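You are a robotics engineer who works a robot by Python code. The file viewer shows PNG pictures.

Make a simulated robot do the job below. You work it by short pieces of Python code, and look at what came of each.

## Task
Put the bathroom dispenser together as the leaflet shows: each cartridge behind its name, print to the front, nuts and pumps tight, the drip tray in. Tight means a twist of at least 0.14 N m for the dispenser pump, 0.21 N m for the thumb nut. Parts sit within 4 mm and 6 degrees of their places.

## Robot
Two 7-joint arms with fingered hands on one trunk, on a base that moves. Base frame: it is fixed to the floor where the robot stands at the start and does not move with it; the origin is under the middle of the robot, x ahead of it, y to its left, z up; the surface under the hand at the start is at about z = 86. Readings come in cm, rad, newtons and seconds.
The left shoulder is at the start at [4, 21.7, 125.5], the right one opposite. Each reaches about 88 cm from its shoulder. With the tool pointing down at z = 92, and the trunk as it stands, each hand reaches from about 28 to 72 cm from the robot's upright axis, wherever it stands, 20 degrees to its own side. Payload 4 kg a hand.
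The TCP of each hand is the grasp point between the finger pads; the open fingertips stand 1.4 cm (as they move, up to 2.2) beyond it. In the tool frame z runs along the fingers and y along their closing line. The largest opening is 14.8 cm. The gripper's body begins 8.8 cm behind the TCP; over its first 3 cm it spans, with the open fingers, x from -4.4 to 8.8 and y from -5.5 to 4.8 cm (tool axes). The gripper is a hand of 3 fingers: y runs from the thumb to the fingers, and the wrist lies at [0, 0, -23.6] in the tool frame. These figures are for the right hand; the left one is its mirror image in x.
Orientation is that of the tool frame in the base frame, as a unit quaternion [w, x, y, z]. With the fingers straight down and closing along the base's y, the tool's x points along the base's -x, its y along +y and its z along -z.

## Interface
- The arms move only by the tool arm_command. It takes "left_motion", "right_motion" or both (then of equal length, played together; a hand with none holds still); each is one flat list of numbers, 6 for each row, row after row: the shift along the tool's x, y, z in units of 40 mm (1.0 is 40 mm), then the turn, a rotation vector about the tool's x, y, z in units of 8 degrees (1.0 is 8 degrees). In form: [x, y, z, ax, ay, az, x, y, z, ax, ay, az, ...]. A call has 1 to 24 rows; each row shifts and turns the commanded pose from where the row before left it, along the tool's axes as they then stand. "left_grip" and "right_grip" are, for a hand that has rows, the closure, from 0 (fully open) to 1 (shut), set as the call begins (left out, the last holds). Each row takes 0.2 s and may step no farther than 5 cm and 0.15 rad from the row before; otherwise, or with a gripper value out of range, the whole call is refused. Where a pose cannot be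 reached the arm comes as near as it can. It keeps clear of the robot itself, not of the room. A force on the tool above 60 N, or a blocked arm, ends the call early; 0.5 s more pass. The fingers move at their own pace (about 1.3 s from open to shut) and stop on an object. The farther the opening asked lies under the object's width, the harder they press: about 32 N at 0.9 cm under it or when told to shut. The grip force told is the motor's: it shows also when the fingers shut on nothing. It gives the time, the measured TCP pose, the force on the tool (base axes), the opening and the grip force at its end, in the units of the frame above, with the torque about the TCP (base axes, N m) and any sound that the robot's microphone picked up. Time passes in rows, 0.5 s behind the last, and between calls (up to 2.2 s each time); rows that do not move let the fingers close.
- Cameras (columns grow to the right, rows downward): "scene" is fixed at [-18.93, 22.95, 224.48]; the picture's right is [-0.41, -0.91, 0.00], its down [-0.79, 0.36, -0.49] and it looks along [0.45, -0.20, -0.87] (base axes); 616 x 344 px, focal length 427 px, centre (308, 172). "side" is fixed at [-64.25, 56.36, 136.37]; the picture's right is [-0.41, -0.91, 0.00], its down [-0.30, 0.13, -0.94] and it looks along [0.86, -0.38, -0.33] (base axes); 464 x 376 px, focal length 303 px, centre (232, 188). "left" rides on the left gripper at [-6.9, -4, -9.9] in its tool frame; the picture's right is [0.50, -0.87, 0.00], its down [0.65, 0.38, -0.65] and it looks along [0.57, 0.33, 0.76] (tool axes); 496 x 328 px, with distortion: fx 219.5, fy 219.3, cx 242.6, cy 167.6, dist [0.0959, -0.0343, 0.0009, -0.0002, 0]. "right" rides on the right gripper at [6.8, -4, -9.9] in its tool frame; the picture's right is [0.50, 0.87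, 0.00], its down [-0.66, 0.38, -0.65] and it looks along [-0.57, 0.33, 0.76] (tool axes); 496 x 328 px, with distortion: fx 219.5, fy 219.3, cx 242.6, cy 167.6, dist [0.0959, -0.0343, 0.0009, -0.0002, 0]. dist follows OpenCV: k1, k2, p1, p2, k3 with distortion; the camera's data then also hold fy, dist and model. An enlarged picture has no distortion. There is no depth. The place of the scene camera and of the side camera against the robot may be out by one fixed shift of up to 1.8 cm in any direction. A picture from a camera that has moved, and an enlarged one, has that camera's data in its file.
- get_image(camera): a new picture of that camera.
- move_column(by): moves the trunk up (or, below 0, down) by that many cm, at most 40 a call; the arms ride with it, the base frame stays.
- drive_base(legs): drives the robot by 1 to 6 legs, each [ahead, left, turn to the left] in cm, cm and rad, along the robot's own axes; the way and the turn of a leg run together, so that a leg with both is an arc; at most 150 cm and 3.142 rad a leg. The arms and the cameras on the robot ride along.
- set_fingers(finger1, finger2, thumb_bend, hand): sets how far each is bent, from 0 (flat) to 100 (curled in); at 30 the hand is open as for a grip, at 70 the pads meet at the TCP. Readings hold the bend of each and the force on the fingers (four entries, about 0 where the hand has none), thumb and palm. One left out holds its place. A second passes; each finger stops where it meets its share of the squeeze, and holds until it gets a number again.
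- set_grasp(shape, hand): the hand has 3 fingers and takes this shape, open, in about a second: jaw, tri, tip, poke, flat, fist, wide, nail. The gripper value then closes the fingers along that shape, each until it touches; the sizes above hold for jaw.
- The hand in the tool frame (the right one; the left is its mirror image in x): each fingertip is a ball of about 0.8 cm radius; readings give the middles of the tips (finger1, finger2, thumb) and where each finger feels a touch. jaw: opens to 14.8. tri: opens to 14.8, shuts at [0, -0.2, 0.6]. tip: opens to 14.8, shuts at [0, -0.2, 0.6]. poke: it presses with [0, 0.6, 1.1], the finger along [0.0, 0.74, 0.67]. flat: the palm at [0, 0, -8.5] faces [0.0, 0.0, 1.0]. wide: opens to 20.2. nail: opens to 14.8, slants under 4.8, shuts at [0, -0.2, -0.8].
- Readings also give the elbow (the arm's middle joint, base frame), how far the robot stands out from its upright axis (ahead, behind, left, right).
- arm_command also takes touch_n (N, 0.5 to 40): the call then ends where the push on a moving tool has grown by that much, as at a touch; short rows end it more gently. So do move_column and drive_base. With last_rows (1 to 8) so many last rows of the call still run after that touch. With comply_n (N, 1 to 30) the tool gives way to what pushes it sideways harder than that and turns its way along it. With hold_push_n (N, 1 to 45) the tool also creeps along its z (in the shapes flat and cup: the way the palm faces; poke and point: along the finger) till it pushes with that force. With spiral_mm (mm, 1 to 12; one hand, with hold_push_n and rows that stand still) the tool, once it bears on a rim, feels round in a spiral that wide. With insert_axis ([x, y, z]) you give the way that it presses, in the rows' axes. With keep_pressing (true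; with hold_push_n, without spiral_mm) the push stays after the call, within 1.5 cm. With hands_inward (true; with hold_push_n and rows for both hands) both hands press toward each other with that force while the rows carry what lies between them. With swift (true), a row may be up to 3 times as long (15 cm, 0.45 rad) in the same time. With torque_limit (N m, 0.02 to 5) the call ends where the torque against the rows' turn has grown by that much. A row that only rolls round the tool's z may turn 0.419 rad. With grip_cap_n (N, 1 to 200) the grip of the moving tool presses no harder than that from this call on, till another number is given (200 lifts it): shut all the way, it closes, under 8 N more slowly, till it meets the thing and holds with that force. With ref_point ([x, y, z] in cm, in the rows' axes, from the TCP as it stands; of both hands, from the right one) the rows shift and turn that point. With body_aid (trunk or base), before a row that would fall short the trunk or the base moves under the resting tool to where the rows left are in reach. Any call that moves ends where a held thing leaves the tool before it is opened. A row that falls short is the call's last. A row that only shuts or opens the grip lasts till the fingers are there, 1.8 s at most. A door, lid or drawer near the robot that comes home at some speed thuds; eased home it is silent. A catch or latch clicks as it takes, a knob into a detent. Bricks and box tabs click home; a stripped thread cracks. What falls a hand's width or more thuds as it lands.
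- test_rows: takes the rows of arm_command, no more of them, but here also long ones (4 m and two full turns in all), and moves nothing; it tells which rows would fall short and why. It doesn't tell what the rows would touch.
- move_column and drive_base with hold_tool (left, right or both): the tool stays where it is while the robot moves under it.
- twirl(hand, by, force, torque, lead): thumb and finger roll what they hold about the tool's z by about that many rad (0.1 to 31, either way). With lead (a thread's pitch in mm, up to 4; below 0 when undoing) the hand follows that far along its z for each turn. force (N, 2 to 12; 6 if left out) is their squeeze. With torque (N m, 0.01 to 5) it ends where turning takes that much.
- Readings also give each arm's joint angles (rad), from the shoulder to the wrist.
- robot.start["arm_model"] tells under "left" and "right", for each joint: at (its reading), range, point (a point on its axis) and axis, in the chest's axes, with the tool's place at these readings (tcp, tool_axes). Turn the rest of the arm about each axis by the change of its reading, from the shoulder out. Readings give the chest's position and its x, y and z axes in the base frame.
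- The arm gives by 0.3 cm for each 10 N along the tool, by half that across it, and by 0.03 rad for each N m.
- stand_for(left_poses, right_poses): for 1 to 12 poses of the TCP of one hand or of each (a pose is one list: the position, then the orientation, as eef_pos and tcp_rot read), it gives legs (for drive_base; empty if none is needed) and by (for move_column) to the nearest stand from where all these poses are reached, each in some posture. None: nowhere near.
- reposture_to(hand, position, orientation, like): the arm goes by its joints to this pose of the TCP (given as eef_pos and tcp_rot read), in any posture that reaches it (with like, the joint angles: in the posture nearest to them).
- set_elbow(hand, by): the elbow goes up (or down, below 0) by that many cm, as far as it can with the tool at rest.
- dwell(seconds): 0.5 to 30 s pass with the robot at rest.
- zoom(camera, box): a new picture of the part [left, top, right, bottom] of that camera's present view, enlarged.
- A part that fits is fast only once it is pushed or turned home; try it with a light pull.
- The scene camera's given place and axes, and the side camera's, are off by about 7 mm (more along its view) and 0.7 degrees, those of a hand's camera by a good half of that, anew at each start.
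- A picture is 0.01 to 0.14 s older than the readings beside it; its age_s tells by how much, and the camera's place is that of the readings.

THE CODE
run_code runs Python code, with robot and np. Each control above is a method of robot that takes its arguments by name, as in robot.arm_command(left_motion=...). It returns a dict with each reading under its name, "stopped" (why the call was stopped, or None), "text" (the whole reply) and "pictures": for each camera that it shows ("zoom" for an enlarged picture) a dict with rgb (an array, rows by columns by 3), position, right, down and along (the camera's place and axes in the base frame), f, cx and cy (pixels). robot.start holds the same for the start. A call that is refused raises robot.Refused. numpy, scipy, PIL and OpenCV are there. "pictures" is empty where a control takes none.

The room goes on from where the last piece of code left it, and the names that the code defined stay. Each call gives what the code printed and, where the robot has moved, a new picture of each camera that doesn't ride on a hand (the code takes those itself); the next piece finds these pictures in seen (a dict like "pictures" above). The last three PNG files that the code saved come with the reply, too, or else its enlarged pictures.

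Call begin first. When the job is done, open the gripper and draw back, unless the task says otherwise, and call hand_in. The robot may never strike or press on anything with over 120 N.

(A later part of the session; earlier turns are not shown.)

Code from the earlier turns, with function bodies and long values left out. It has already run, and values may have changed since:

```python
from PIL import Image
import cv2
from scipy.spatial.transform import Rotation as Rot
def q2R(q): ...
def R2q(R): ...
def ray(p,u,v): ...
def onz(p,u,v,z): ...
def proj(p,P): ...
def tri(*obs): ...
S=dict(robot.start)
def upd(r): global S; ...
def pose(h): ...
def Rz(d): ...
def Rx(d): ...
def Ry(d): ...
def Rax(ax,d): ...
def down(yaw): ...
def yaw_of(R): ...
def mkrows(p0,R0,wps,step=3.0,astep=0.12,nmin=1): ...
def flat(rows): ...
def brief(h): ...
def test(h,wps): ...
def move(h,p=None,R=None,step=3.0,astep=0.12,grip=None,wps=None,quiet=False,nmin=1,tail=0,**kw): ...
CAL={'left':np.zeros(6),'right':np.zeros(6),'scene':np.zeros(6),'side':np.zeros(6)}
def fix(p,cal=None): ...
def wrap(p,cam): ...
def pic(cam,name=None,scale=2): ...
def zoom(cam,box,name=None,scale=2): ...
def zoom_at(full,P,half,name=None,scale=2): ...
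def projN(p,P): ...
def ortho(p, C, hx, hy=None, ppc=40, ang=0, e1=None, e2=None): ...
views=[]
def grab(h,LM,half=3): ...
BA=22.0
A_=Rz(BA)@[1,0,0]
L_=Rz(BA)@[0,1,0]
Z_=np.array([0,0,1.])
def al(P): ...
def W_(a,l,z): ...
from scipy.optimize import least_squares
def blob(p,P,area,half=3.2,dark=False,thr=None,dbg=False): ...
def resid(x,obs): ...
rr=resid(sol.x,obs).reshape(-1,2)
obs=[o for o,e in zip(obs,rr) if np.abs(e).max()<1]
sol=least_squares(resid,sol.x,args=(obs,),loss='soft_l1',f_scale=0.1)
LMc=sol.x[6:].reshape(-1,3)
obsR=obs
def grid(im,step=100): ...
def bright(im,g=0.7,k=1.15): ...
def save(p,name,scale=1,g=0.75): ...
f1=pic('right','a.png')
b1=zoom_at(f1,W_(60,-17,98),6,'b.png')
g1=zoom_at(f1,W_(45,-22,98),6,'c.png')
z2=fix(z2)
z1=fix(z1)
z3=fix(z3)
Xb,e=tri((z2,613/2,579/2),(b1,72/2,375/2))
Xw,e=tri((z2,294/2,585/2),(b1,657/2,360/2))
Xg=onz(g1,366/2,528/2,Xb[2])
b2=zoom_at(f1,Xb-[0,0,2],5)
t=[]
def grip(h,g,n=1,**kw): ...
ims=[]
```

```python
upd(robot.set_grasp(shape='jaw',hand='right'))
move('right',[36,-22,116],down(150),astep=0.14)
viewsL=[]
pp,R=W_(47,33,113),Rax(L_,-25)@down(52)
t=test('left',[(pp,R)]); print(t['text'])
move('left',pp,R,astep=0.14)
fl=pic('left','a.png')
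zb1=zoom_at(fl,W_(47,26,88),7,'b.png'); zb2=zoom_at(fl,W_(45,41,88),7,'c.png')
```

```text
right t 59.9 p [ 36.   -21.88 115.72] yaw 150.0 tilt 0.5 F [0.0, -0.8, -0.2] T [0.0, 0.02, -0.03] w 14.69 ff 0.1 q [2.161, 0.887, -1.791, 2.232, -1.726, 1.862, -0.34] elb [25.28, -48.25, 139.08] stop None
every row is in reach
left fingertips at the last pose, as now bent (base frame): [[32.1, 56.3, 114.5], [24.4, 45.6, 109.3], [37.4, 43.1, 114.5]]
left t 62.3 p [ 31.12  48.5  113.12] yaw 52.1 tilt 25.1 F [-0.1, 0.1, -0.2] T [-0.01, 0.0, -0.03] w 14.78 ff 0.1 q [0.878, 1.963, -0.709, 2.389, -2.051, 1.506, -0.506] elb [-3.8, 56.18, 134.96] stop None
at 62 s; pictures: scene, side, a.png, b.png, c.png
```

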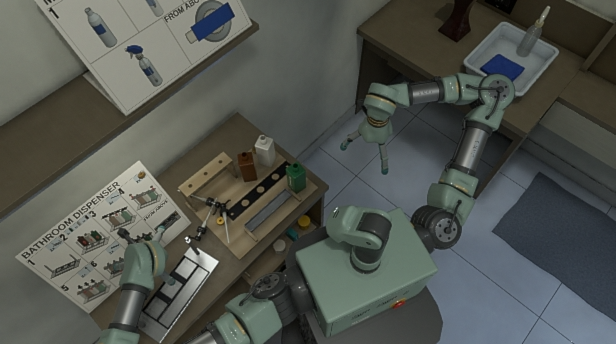

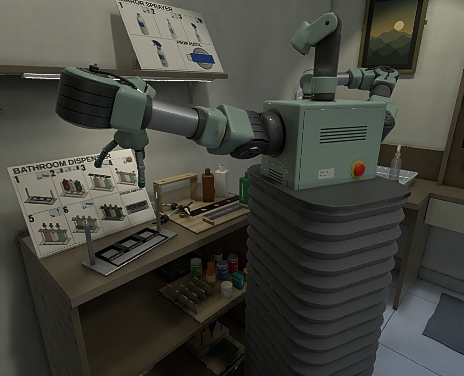

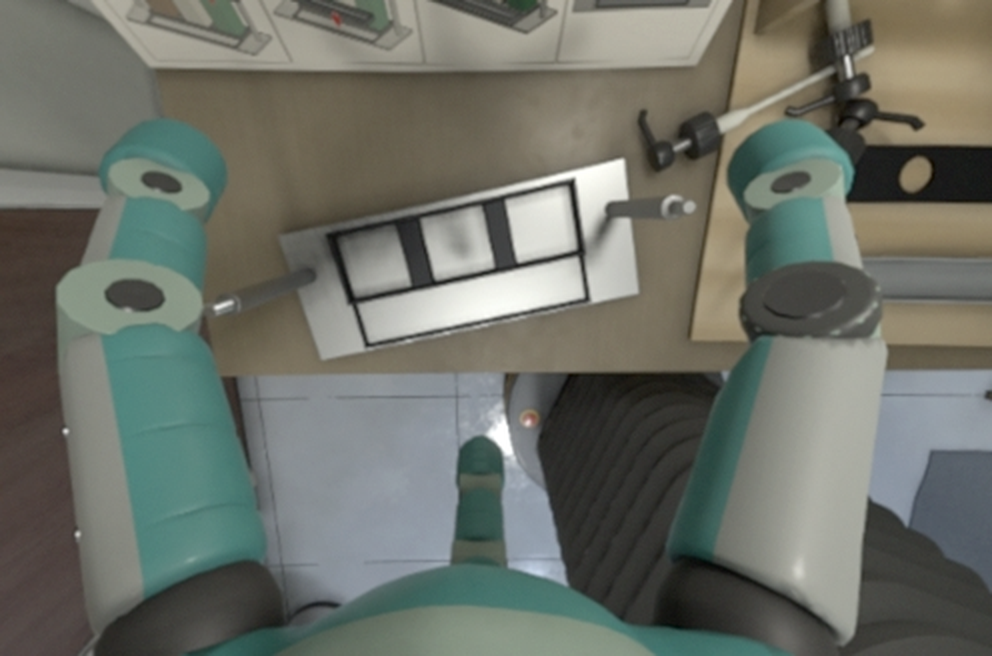

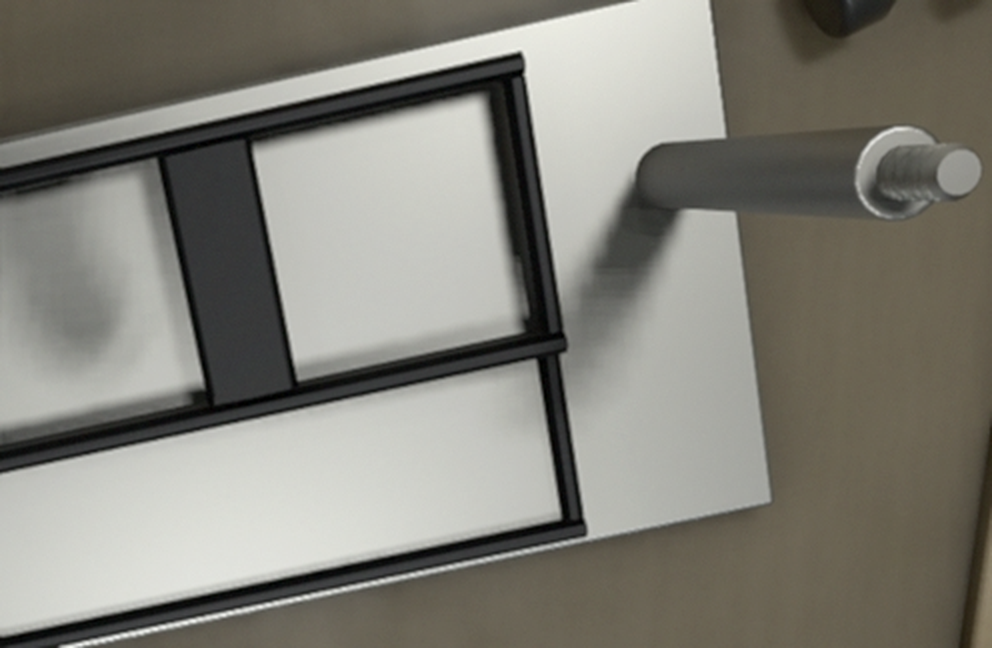

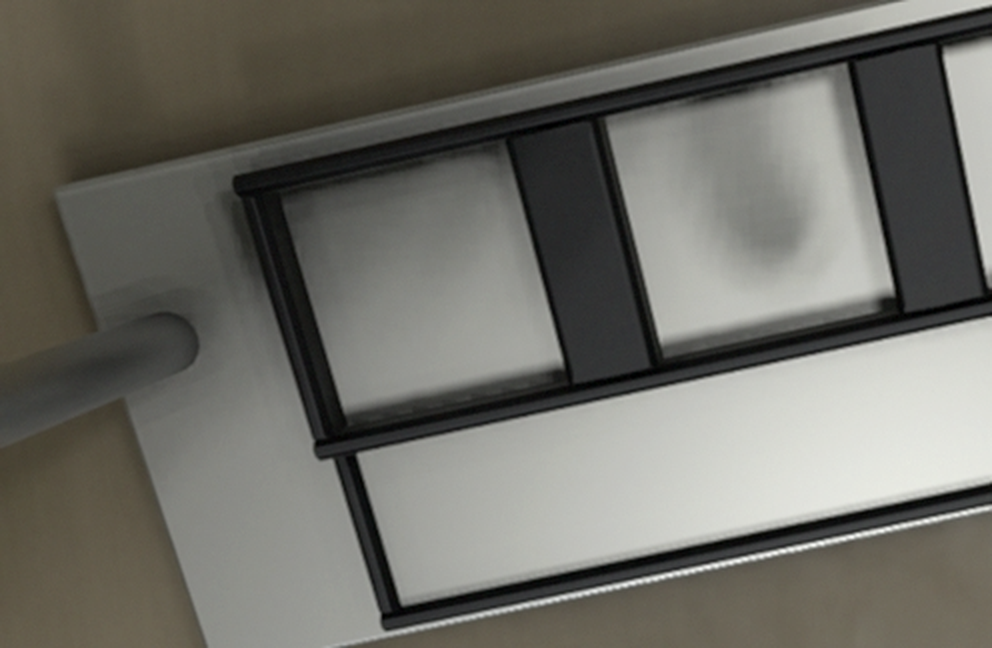

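```python
LM5=[x for x in LMc]
for pp,R in [(W_(52,-3,110),Rax(L_,-35)@down(52)),(W_(50,-5,109),Rax(L_,-10)@down(52)),(W_(50,-3,109),down(-10)),(W_(50,-5,109),Rax(A_,-25)@down(-50)),(W_(50,-5,109),Rax(A_,-20)@Rax(L_,-25)@down(60)),(W_(50,-10,109),down(115)),(W_(48,-8,109),down(175)),(W_(46,-8,109),down(232))]:
    t=test('left',[(pp,R)]); print(t['text'].split('\n')[0])
    if 'every row' not in t['text']: continue
    move('left',pp,R,astep=0.14); viewsL.append(grab('left',LM5))
obs=[]
for vi,(full,zs) in enumerate(viewsL):
    for i in range(5):
        if i in zs:
            uv=blob(zs[i],LM5[i],5.0 if i in(1,2,3) else 0.45,half=2.6 if i in(1,2,3) else 1.5)
            if uv is not None: obs.append((vi,i,zs[i],uv))
print(len(obs))
x0=np.r_[np.zeros(6),np.array(LM5).ravel()]
sol=least_squares(resid,x0,args=(obs,),loss='soft_l1',f_scale=0.05)
print(sol.x[:3],np.degrees(sol.x[3:6])); print(sol.x[6:].reshape(-1,3)-LMc)
rr=resid(sol.x,obs).reshape(-1,2)
for o,e in zip(obs,rr): print(o[0],o[1],e,end=' | ')
im=np.vstack([np.hstack([v[0]['rgb'] for v in (viewsL+viewsL)[i:i+2]]) for i in (0,2,4,6)])
save(im,'a.png')
```

```text
every row is in reach
left t 64.7 p [ 37.37  37.78 112.44] yaw 52.0 tilt 28.3 F [-0.8, 0.2, -0.2] T [0.0, 0.0, 0.02] w 14.78 ff 0.1 q [1.079, 1.3, -0.609, 2.52, -2.74, 2.48, -0.606] elb [15.16, 56.28, 122.09] stop None
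every row is in reach
left t 67.7 p [ 48.27  13.93 108.72] yaw 51.8 tilt 9.8 F [-0.1, -0.9, 0.1] T [0.0, -0.02, -0.03] w 14.78 ff 0.1 q [1.56, 0.565, -1.346, 1.957, -2.499, 2.281, -0.136] elb [36.41, 38.81, 126.56] stop None
every row is in reach
left t 69.9 p [ 47.41  16.09 109.13] yaw -9.9 tilt 0.4 F [0.3, 1.2, -0.6] T [-0.02, -0.01, -0.04] w 14.78 ff 0.0 q [1.653, 0.644, -1.468, 1.868, -2.18, 2.087, -1.222] elb [34.98, 41.39, 129.01] stop None
every row is in reach
left t 71.7 p [ 48.37  14.22 108.98] yaw -50.0 tilt 24.8 F [-0.1, 1.1, 0.5] T [0.01, -0.01, -0.01] w 14.78 ff 0.1 q [1.471, 0.838, -1.285, 2.005, -2.019, 1.621, -1.768] elb [30.78, 46.94, 124.41] stop None
every row is in reach
left t 75.0 p [ 48.29  13.97 108.95] yaw 64.7 tilt 31.7 F [0.2, 0.4, 0.4] T [-0.01, -0.03, 0.02] w 14.78 ff 0.1 q [1.386, 0.728, -1.213, 2.321, -2.745, 2.058, 0.337] elb [32.96, 44.0, 122.05] stop None
every row is in reach
left t 77.4 p [ 49.82   9.5  109.04] yaw 114.9 tilt 0.4 F [-0.1, 1.1, 0.6] T [0.03, 0.0, -0.01] w 14.78 ff 0.1 q [1.543, 0.426, -1.302, 1.695, -2.421, 2.32, 0.845] elb [38.21, 34.13, 125.92] stop None
every row is in reach
left t 79.5 p [ 47.62  10.42 108.98] yaw 175.0 tilt 0.4 F [0.1, -0.2, 0.0] T [0.0, 0.02, 0.01] w 14.78 ff 0.0 q [1.503, 0.475, -1.258, 1.813, -2.447, 2.351, 1.937] elb [37.83, 35.93, 124.94] stop None
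every row is in reach
left t 81.7 p [ 45.64   9.89 108.86] yaw -127.9 tilt 0.1 F [0.3, -0.6, 0.5] T [-0.04, -0.02, 0.01] w 14.78 ff 0.1 q [1.438, 0.45, -1.169, 1.883, -2.581, 2.513, 2.89] elb [38.1, 35.18, 123.08] stop None
29
[ 0.187  0.273 -0.795] [ 0.194 -0.002  0.075]
[[-0.261  0.207  0.404]
 [-0.163  0.129  0.35 ]
 [-0.059  0.034  0.386]
 [ 0.069 -0.104  0.375]
 [ 0.15  -0.167  0.3  ]]
0 1 [0.008 0.008] | 0 4 [ 0.001 -0.088] | 1 0 [-0.008 -0.   ] | 1 1 [ 0.01  -0.001] | 1 2 [0.05  0.007] | 1 3 [0.101 0.   ] | 1 4 [ 0.127 -0.001] | 2 3 [0.032 0.021] | 2 4 [0.011 0.017] | 3 1 [-0.034  0.002] | 3 2 [-0.017  0.005] | 3 3 [-0.009  0.003] | 3 4 [0.01  0.029] | 4 0 [-0.051 -0.016] | 4 1 [-0.059 -0.014] | 4 2 [-0.035 -0.03 ] | 4 3 [ 0.003 -0.047] | 5 0 [0.023 0.105] | 5 1 [0.011 0.076] | 5 2 [-0.001  0.061] | 6 0 [-0.033 -0.057] | 6 1 [-0.03  -0.113] | 6 2 [-0.023 -0.106] | 6 3 [-0.004 -0.117] | 7 0 [-0.009  0.053] | 7 1 [0.006 0.023] | 7 2 [0.015 0.034] | 7 3 [-0.008  0.029] | 7 4 [ 0.013 -0.014] |
at 82 s; pictures: scene, side, a.png
```

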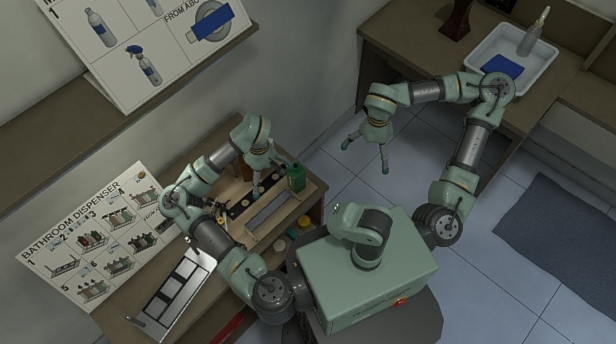

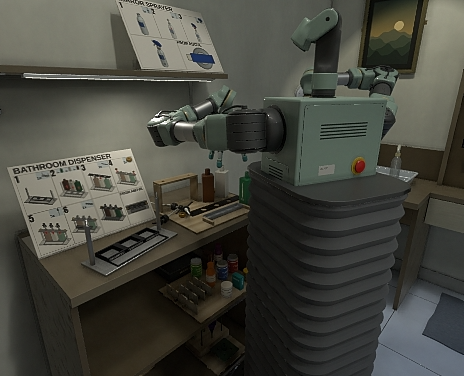

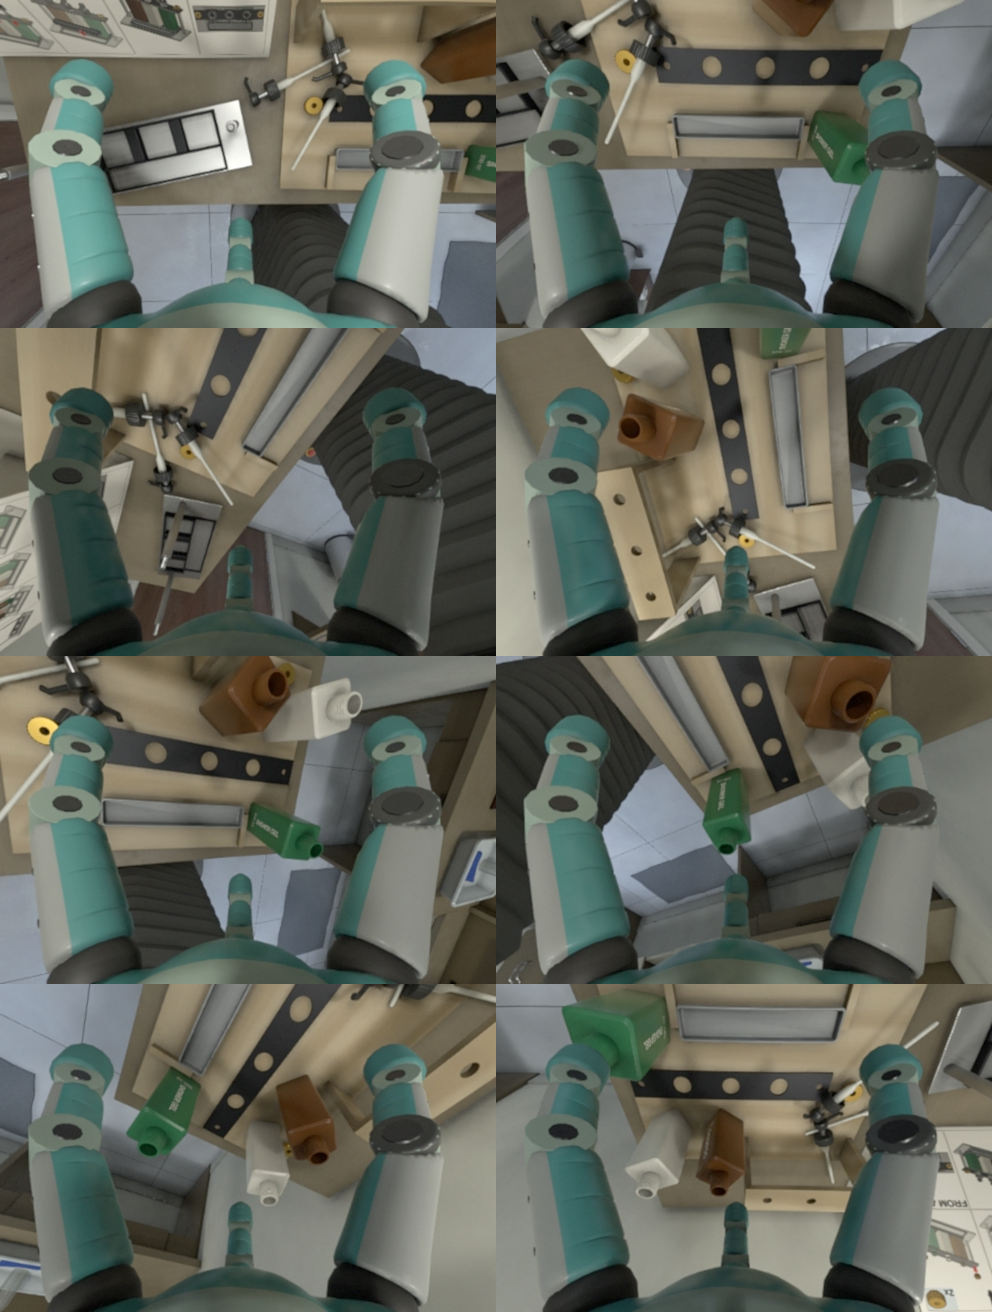

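```python
STD=('time:','left_','right_','trunk travel','robot x','stands out','chest','left joints','right joints')
def extra(r):
    return [l for l in r['text'].split('\n') if not l.startswith(STD)]
def move(h,p=None,R=None,step=3.0,astep=0.12,grip=None,wps=None,quiet=False,nmin=1,tail=0,strict=True,**kw):
    p0,R0=pose(h)
    if wps is None: wps=[(p0 if p is None else p, R0 if R is None else R)]
    rows=mkrows(p0,R0,wps,step,astep,nmin)+[[0]*6]*tail
    for i in range(0,len(rows),24):
        a={h+'_motion':flat(rows[i:i+24])}; a.update(kw)
        if grip is not None: a[h+'_grip']=float(grip)
        r=upd(robot.arm_command(**a))
        ex=extra(r)
        if ex: print('   !',ex)
        if r['stopped'] or any('short' in l for l in ex): break
    if not quiet: brief(h)
    p1,R1=pose(h)
    err=np.linalg.norm(p1-np.array(wps[-1][0])); ea=np.degrees(Rot.from_matrix(R1.T@wps[-1][1]).magnitude())
    if strict and not any(k in kw for k in('touch_n','hold_push_n','torque_limit','comply_n')) and (err>0.9 or ea>3):
        raise RuntimeError('not reached %.2f cm %.1f deg %s'%(err,ea,r['stopped']))
    return r
for pp,R in [(W_(42,5,118),down(150)),(W_(42,-17,116),down(120)),(W_(44,-16,112),down(30)),(W_(44,-6,99),Rax(L_,-20)@down(52))]:
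    t=test('left',[(pp,R)]); print(t['text'].split('\n')[0])
    if 'every row' not in t['text']: continue
    if pp[2]<105: move('left',W_(44,-3,110),R,astep=0.14); pp=W_(46,-3,103)
    move('left',pp,R,astep=0.14); viewsL.append(grab('left',LM5))
obsL=[]
for vi,(full,zs) in enumerate(viewsL):
    for i in range(5):
        if i in zs:
            uv=blob(zs[i],LM5[i],5.0 if i in(1,2,3) else 0.45,half=2.6 if i in(1,2,3) else 1.5)
            if uv is not None: obsL.append((vi,i,zs[i],uv))
def joint(obsL,obsR,zfix=None):
    nl=len(viewsL); nr=len(views)
    def res(x):
        out=[]; X=x[12:27].reshape(5,3); d=x[27:].reshape(-1,6)
        for off,c,ob in((0,x[:6],obsL),(nl,x[6:12],obsR)):
            for vi,i,p,uv in ob:
                q=fix(p,c+d[off+vi]); out+=list((proj(q,X[i])-uv)/p['f']*((X[i]-q['position'])@q['along'])/0.025)
        out+=list((d/np.array([.04,.04,.04,.002,.002,.002])).ravel())
        out+=list(x[:12]/np.array([.4,.4,.4,.007,.007,.007]*2))
        if zfix: out.append((X[:,2].mean()-zfix)/0.03)
        return np.array(out)
    s=least_squares(res,np.r_[np.zeros(6),CAL['right'],LMc.ravel(),np.zeros(6*(nl+nr))],loss='soft_l1',f_scale=2,x_scale='jac')
    cov=np.linalg.inv(s.jac.T@s.jac); sd=np.sqrt(np.diag(cov))
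    print('L',s.x[:3],np.degrees(s.x[3:6]),sd[:3]); print('R',s.x[6:9],np.degrees(s.x[9:12]),sd[6:9]); print(np.array([al(x) for x in s.x[12:27].reshape(5,3)]),sd[12:15],s.cost,len(s.fun))
    return s
sj=joint(obsL,obsR)
```

```text
every row is in reach
left t 84.4 p [ 37.14  20.31 118.15] yaw 150.1 tilt 0.1 F [1.2, 0.6, 0.9] T [-0.01, 0.0, -0.02] w 14.78 ff 0.0 q [1.784, 0.801, -1.236, 2.157, -2.079, 2.403, 1.581] elb [30.64, 45.97, 132.21] stop None
every row is in reach
left t 86.7 p [ 45.51  -0.   115.9 ] yaw 120.0 tilt 0.2 F [0.7, 0.3, 0.5] T [-0.03, -0.01, 0.01] w 14.78 ff 0.1 q [1.787, 0.22, -1.407, 1.653, -2.115, 2.197, 1.22] elb [39.15, 26.87, 133.86] stop None
every row is in reach
left t 89.6 p [ 46.55   1.64 111.88] yaw 30.0 tilt 0.3 F [0.4, -0.3, 0.3] T [-0.03, 0.0, 0.05] w 14.78 ff 0.1 q [1.831, 0.274, -1.597, 1.686, -1.946, 1.936, -0.264] elb [38.69, 28.6, 134.21] stop None
every row is in reach
left t 91.1 p [ 42.02  13.65 110.  ] yaw 51.9 tilt 19.9 F [0.0, 0.1, -0.1] T [-0.01, 0.02, 0.04] w 14.78 ff 0.1 q [1.862, 0.564, -1.646, 2.306, -2.309, 2.014, 0.391] elb [35.24, 38.66, 134.41] stop None
left t 92.3 p [ 43.55  14.54 103.05] yaw 52.3 tilt 20.0 F [0.6, -1.1, 0.6] T [0.02, 0.02, 0.01] w 14.78 ff 0.2 q [1.723, 0.581, -1.759, 2.281, -2.471, 1.925, 0.428] elb [35.74, 39.38, 129.76] stop None
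L [ 0.217  0.137 -0.824] [ 0.023 -0.002 -0.059] [0.061 0.09  0.083]
R [ 0.058  0.338 -0.236] [ 0.125 -0.263 -0.044] [0.071 0.09  0.086]
[[ 52.163 -22.373  87.032]
 [ 52.256 -16.288  86.988]
 [ 52.365  -8.888  87.019]
 [ 52.486  -1.489  87.025]
 [ 52.591   4.607  87.05 ]] [0.042 0.049 0.105] 37.04403309664178 316
at 92 s; pictures: scene, side, 234_zoom.png, 235_zoom.png, 236_zoom.png
```

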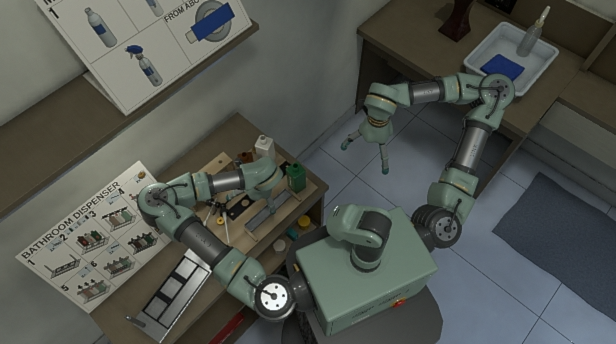

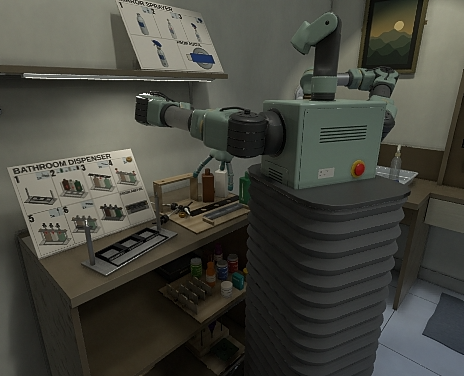

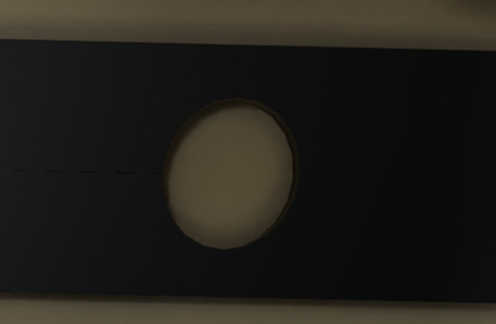

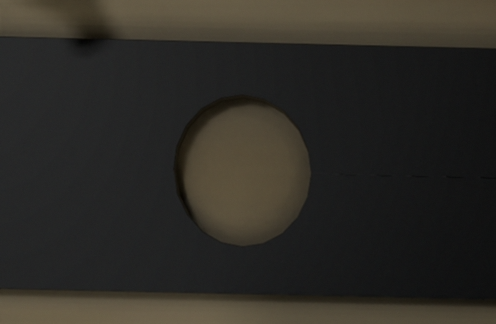

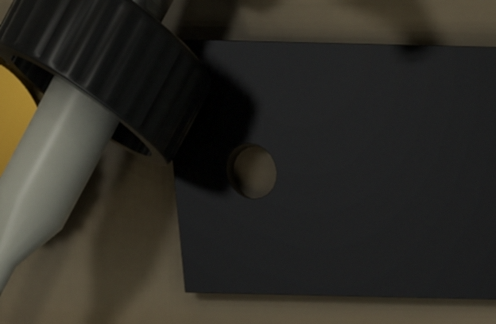

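```python
CAL['left']=sj.x[:6].copy(); CAL['right']=sj.x[6:12].copy(); LMc=sj.x[12:27].reshape(5,3).copy()
move('left',W_(42,4,103),down(52),grip=0.9)
move('left',W_(41,4,90.5),down(52))
r=move('left',W_(41,4,87.5),down(52),step=0.2,touch_n=2.0)
print(S['left_fingertips'])
r=upd(robot.dwell(seconds=0.6)); brief('left')
move('left',W_(41,4,100),down(52))
```

```text
left t 93.5 p [ 37.55  19.34 103.08] yaw 51.6 tilt 0.2 F [-0.5, 0.2, -0.7] T [-0.04, -0.03, -0.01] w 8.92 ff 0.0 q [1.669, 0.834, -1.641, 2.283, -2.11, 1.848, 0.194] elb [30.43, 46.82, 127.56] stop None
left t 95.2 p [36.48 19.19 90.19] yaw 52.2 tilt 0.5 F [-0.3, -0.3, -0.2] T [0.0, -0.01, 0.02] w 1.37 ff 0.1 q [1.389, 0.801, -1.773, 2.246, -2.396, 1.681, 0.319] elb [31.01, 45.63, 119.8] stop None
   ! ["stopped in row 5 (left hand): the force on the tool changed by as much as was asked; the commanded pose now lies on the row's line, as far along as the tool got"]
left t 96.7 p [36.71 19.32 89.85] yaw 52.1 tilt 0.4 F [-0.6, -0.1, 0.8] T [-0.03, 0.02, -0.02] w 1.39 ff 0.1 q [1.379, 0.803, -1.777, 2.239, -2.405, 1.672, 0.318] elb [30.97, 45.93, 119.35] stop stopped in row 5 (left hand): the force on the tool changed by as much as was asked; the commanded pose now lies on the row's line, as far along as the tool got
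[[-1.28, 0.66, 0.64], [1.3, 0.7, 0.55], [-0.02, -1.43, 0.61]]
left t 97.3 p [36.7  19.29 89.85] yaw 52.2 tilt 0.4 F [-1.0, 0.0, 0.6] T [0.0, 0.03, 0.03] w 1.38 ff 0.0 q [1.377, 0.801, -1.777, 2.241, -2.407, 1.674, 0.321] elb [30.87, 45.75, 119.67] stop None
left t 98.7 p [36.48 19.06 99.92] yaw 51.8 tilt 0.1 F [-0.8, -0.9, -0.1] T [0.01, 0.02, -0.01] w 1.38 ff 0.1 q [1.587, 0.827, -1.656, 2.321, -2.189, 1.822, 0.255] elb [30.83, 46.47, 125.37] stop None
at 99 s; pictures: scene, side
```

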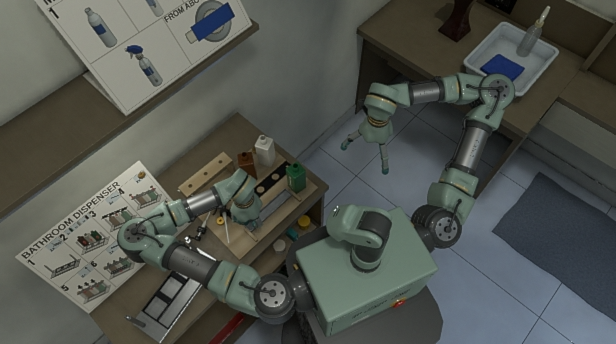

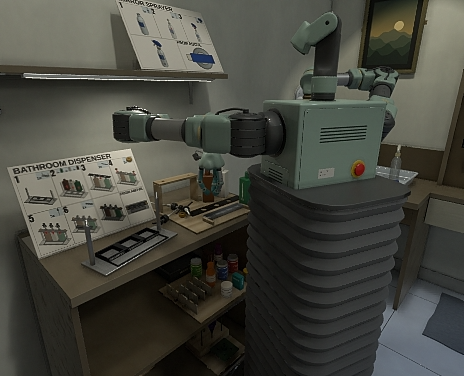

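```python
move('left',W_(50,6,110),Rax(L_,-25)@down(52),grip=0.0,tail=3)
fp=pic('left','a.png')
def omap(p,a,l,z,h,ppc=40,hy=None,tick=2):
    hy=hy or h
    im,back=ortho(p,W_(a,l,z),h,hy,ppc=ppc,ang=BA); im=bright(im,0.75)
    for k in range(int(np.ceil((l-h)/tick)),int((l+h)//tick)+1):
        x=int((l+h-k*tick)*ppc); cv2.line(im,(x,0),(x,8),(255,255,0),1); cv2.putText(im,str(k*tick),(x+2,20),0,0.4,(255,255,0),1)
        for j in range(int(np.ceil((a-hy)/tick)),int((a+hy)//tick)+1): cv2.circle(im,(x,int((a+hy-j*tick)*ppc)),1,(0,255,255),-1)
    for j in range(int(np.ceil((a-hy)/tick)),int((a+hy)//tick)+1):
        y=int((a+hy-j*tick)*ppc); cv2.putText(im,str(j*tick),(4,y+4),0,0.4,(255,255,0),1)
    return im
def show(im,name): Image.fromarray(im).save(name)
zp=zoom_at(fp,W_(52,8,87),15)
show(omap(zp,52,8,87.5,15,32),'b.png')
```

```text
left t 100.9 p [ 44.04  24.29 110.12] yaw 52.0 tilt 24.6 F [-0.6, 0.7, -0.2] T [0.0, -0.02, 0.0] w 14.76 ff 0.0 q [1.894, 0.881, -1.719, 2.365, -2.421, 1.974, 0.155] elb [28.24, 47.94, 132.74] stop None
at 101 s; pictures: scene, side, a.png, b.png
```

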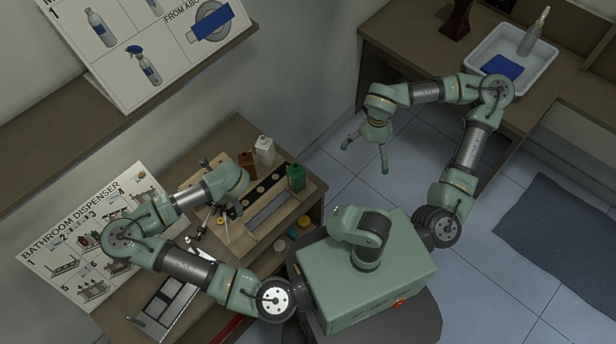

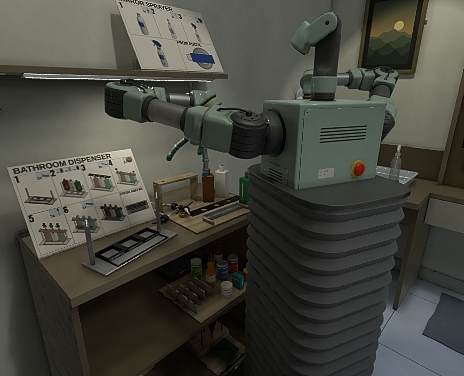

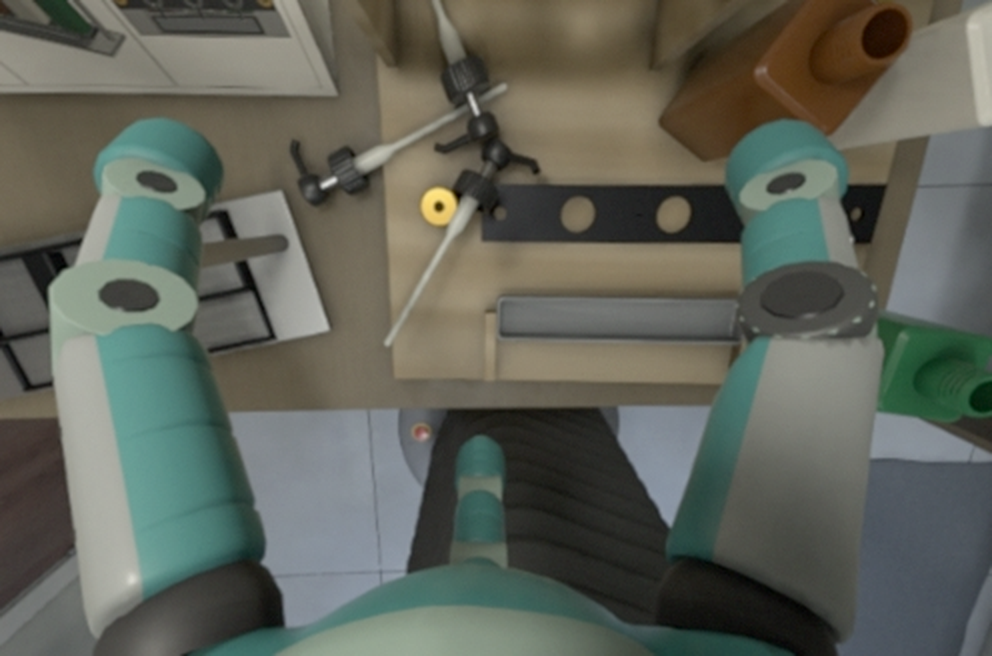

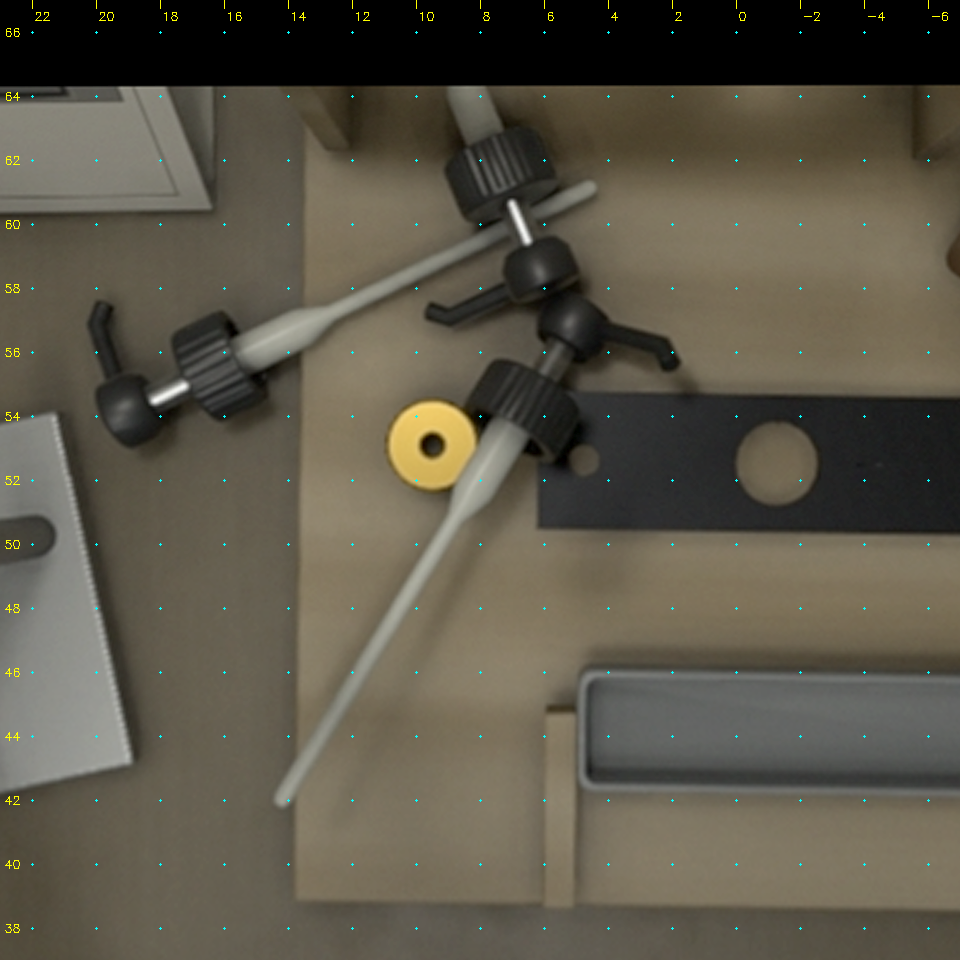

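```python
fl=fix(fl); zb1=fix(zb1); zb2=fix(zb2)
move('left',W_(46,24,110),Rax(L_,-10)@down(64),tail=3)
f2=pic('left'); 
y1=zoom_at(f2,W_(47,26,88),7,'a.png'); y1t=zoom_at(f2,W_(50,22,101),2.5)
move('left',W_(44,42,110),Rax(L_,-10)@down(64),tail=3)
f3=pic('left'); 
y2=zoom_at(f3,W_(44,41,88),7,'b.png'); y2t=zoom_at(f3,W_(44.5,48.3,101),2.5); y3t=zoom_at(f3,W_(50,22,101),2.5)
save(np.hstack([y1t['rgb'],y2t['rgb'],y3t['rgb']]),'c.png')
```

```text
left t 103.7 p [ 33.6   39.74 109.9 ] yaw 64.3 tilt 10.3 F [0.2, 0.2, -0.2] T [0.0, -0.03, -0.01] w 14.76 ff 0.0 q [1.99, 1.471, -1.696, 2.36, -2.22, 2.087, -0.278] elb [9.97, 57.65, 127.72] stop None
left t 105.6 p [ 25.12  55.14 110.16] yaw 64.2 tilt 9.9 F [0.0, -0.3, 0.0] T [-0.05, 0.04, -0.03] w 14.76 ff 0.2 q [1.976, 1.897, -1.548, 2.138, -2.428, 2.332, -1.089] elb [-3.84, 56.94, 121.98] stop None
at 106 s; pictures: scene, side, a.png, b.png, c.png
```

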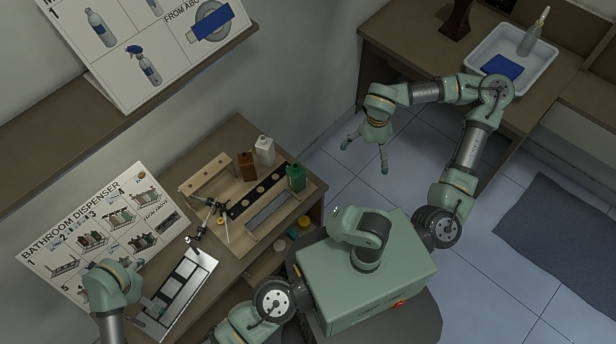

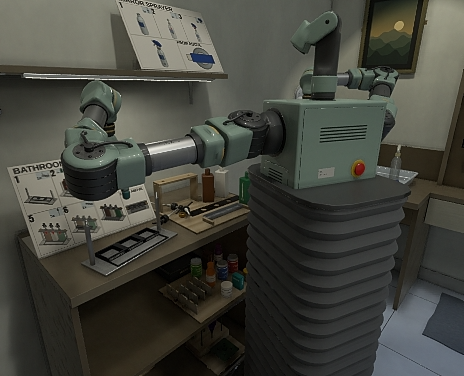

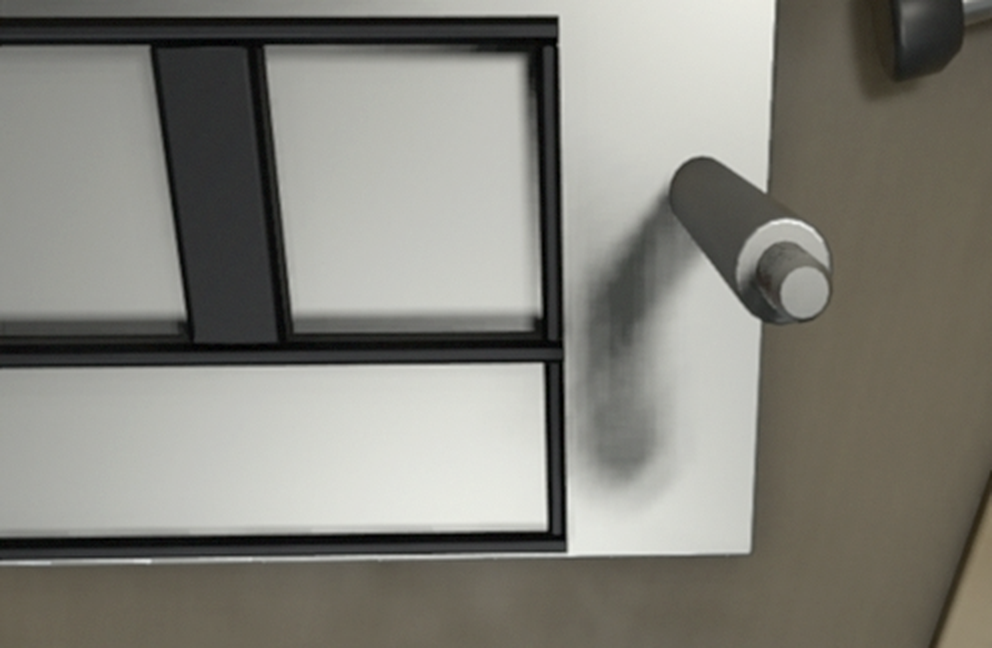

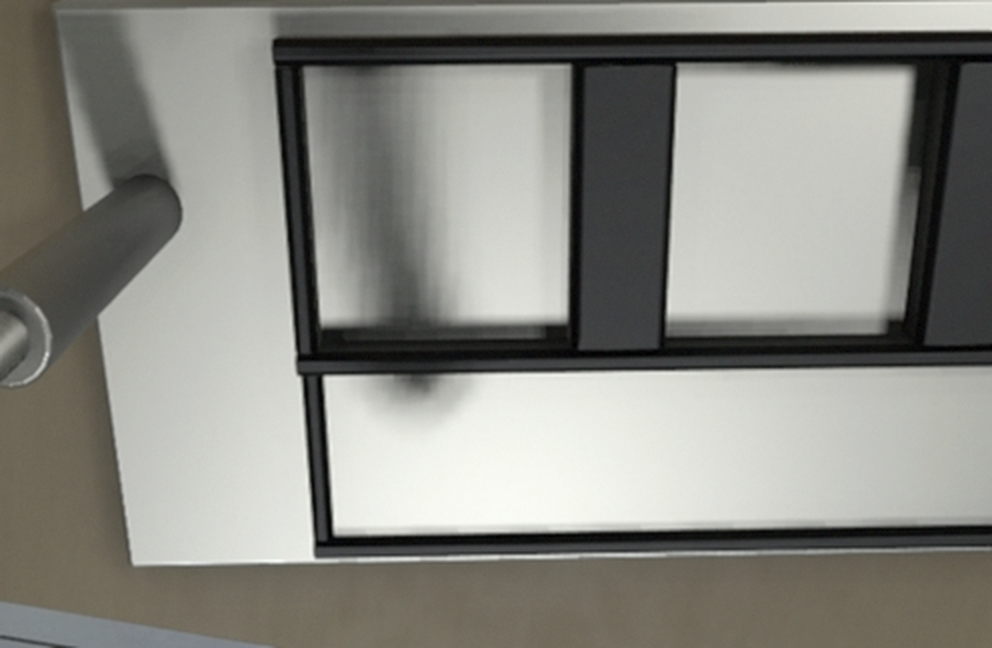

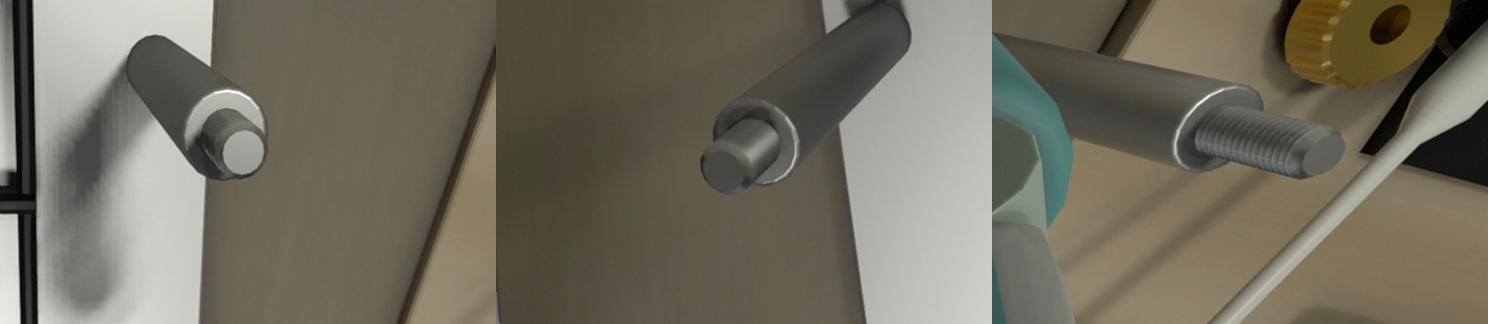

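```python
PR,e=tri((y1t,242,152),(y3t,1322-992,157),(zb1,958/2,172/2)); print('post R',al(PR),e)
X,e=tri((y1t,225,134),(y3t,1218-992,128),(zb1,899/2,173/2)); print('post R shoulder',al(X),e)
PL=onz(y2t,726-496,171,PR[2]); print('post L',al(PL),np.linalg.norm(PL-PR))
X,e=tri((y2t,726-496,171),(fl,215/2,308/2)); print(al(X),e)
for n,ob in [('base FR',((y1,751/2,553/2),(zb1,771/2,501/2))),('base BL',((y2,57/2,9/2),(zb2,56/2,189/2))),('div R top front-left',((y1,192/2,343/2),(zb1,214/2,404/2),(y2,924/2,346/2))),('div L top back-left',((y2,583/2,65/2),(zb2,512/2,138/2)))]:
    X,e=tri(*ob); print(n,al(X),e)
d=PL-PR; DA=np.degrees(np.arctan2(d[1],d[0]))-90; print(DA)
DC=(PL+PR)/2; DC[2]=0
DU=Rz(DA)@[1,0,0]; DV=Rz(DA)@[0,1,0]
def D_(u,v,z): return DC+u*DU+v*DV+z*Z_
def uv(P): P=np.array(P,float)-DC; return np.array([P@DU,P@DV,P[2]])
def dmap(p,u,v,z,h,ppc=40,hy=None,tick=1):
    hy=hy or h
    im,back=ortho(p,D_(u,v,z),h,hy,ppc=ppc,ang=DA); im=bright(im,0.6)
    for k in range(int(np.ceil((v-h)/tick)),int((v+h)//tick)+1):
        x=int((v+h-k*tick)*ppc); cv2.putText(im,str(k*tick),(x-3,12),0,0.4,(255,255,0),1)
        for j in range(int(np.ceil((u-hy)/tick)),int((u+hy)//tick)+1): cv2.circle(im,(x,int((u+hy-j*tick)*ppc)),1,(255,0,0),-1)
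    for j in range(int(np.ceil((u-hy)/tick)),int((u+hy)//tick)+1):
        y=int((u+hy-j*tick)*ppc); cv2.putText(im,str(j*tick),(4,y+4),0,0.4,(255,255,0),1)
    return im
show(np.hstack([dmap(y2,-2,6,87.8,6,50),dmap(y1,-2,-6,87.8,6,50)]),'a.png')
show(np.hstack([dmap(zb2,-2,6,87.8,6,50),dmap(zb1,-2,-6,87.8,6,50)]),'b.png')
```

```text
post R [ 50.152  22.143 101.51 ] [0.073 0.052 0.11 ]
post R shoulder [50.165 22.124 99.493] [0.069 0.068 0.1  ]
post L [ 44.447  48.399 101.51 ] 26.867968742738277
[ 44.301  48.6   100.612] [0.102 0.102]
base FR [43.108 19.31  87.72 ] [0.047 0.047]
base BL [47.75  50.546 86.945] [0.015 0.015]
div R top front-left [45.321 31.984 88.494] [0.06  0.084 0.056]
div L top back-left [48.933 40.282 87.88 ] [0.028 0.028]
34.25905586040881
at 106 s; pictures: a.png, b.png
```

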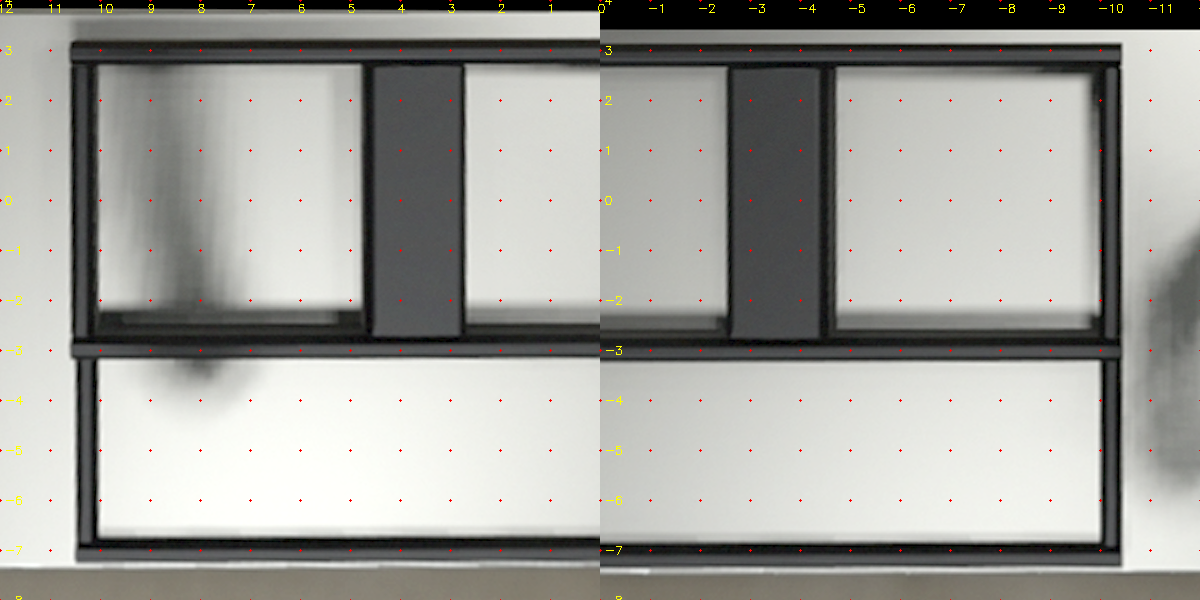

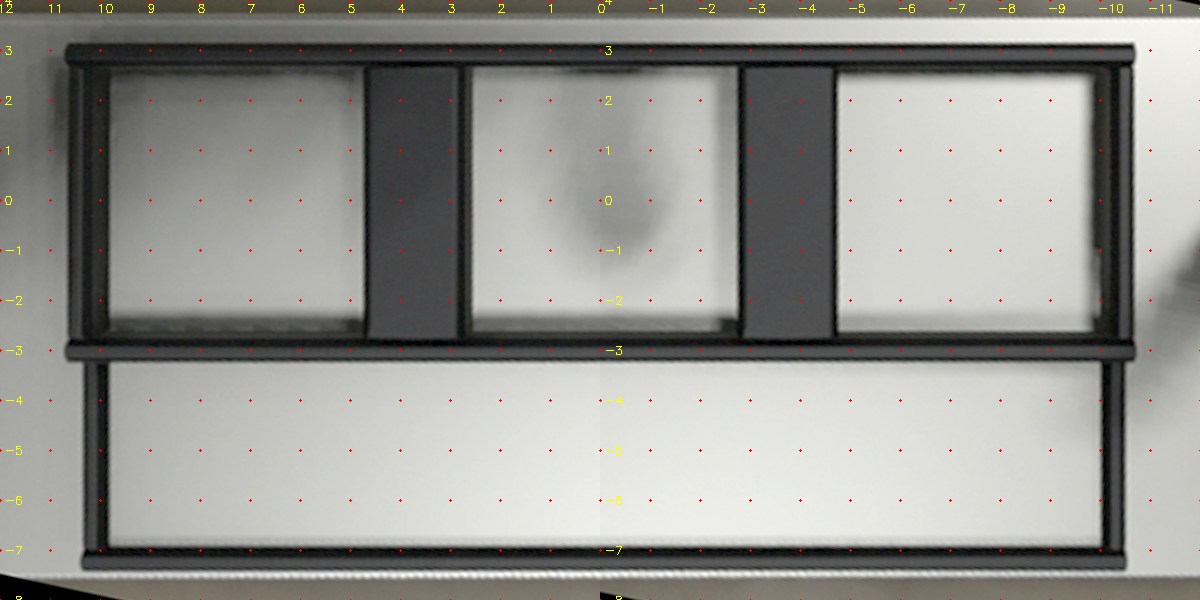

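```python
z2=fix(z2); b1=fix(b1); g1=fix(g1); f1=fix(f1)
Xb,e=tri((z2,613/2,579/2),(b1,72/2,375/2)); print(al(Xb),e)
Xw,e=tri((z2,294/2,585/2),(b1,660/2,361/2)); print(al(Xw),e)
Xg=onz(g1,366/2,528/2,Xb[2]); print(al(Xg))
v7=fix(views[7][0]); v0=fix(views[0][0])
print('rack',al(tri((v7,684-496,44),(v0,511/2,380/2))[0]),al(tri((v7,543-496,39),(v0,671/2,383/2))[0]))
def G(w): return float(np.clip(1-w/14.8,0,1))
move('left',W_(48,5,113),down(100),grip=G(5))
move('left',Xb+[0,0,5.5],down(100),tail=3)
print(S['left_fingertips'],S['left_bend'])
fa=pic('left','a.png'); za=zoom_at(fa,Xb-[0,0,2],4.5,'b.png')
show(omap(za,*al(Xb),2.5,100,tick=1),'c.png')
```

```text
[ 59.449 -10.074 101.844] [0.052 0.052]
[ 59.659 -19.034 101.908] [0.065 0.065]
[ 43.724 -18.852 101.844]
rack [64.991 -3.319 99.148] [64.988  9.714 99.335]
left t 109.0 p [ 42.35  22.6  112.87] yaw 99.8 tilt 0.3 F [0.3, -0.4, 0.3] T [-0.03, 0.0, 0.0] w 5.02 ff 0.0 q [1.855, 0.852, -1.566, 2.044, -2.012, 2.072, 0.674] elb [29.34, 47.2, 133.07] stop None
left t 112.3 p [ 59.09  12.92 107.3 ] yaw 99.8 tilt 0.4 F [-0.2, -0.5, 0.7] T [-0.04, 0.0, 0.03] w 5.02 ff 0.1 q [1.721, 0.384, -1.655, 1.269, -2.051, 1.932, 0.424] elb [38.52, 32.63, 130.6] stop None
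[[-2.82, 1.63, 0.48], [2.91, 1.6, 0.63], [-0.04, -3.27, 0.64]] [57.0, 57.0, 56.0]
at 112 s; pictures: scene, side, a.png, b.png, c.png
```

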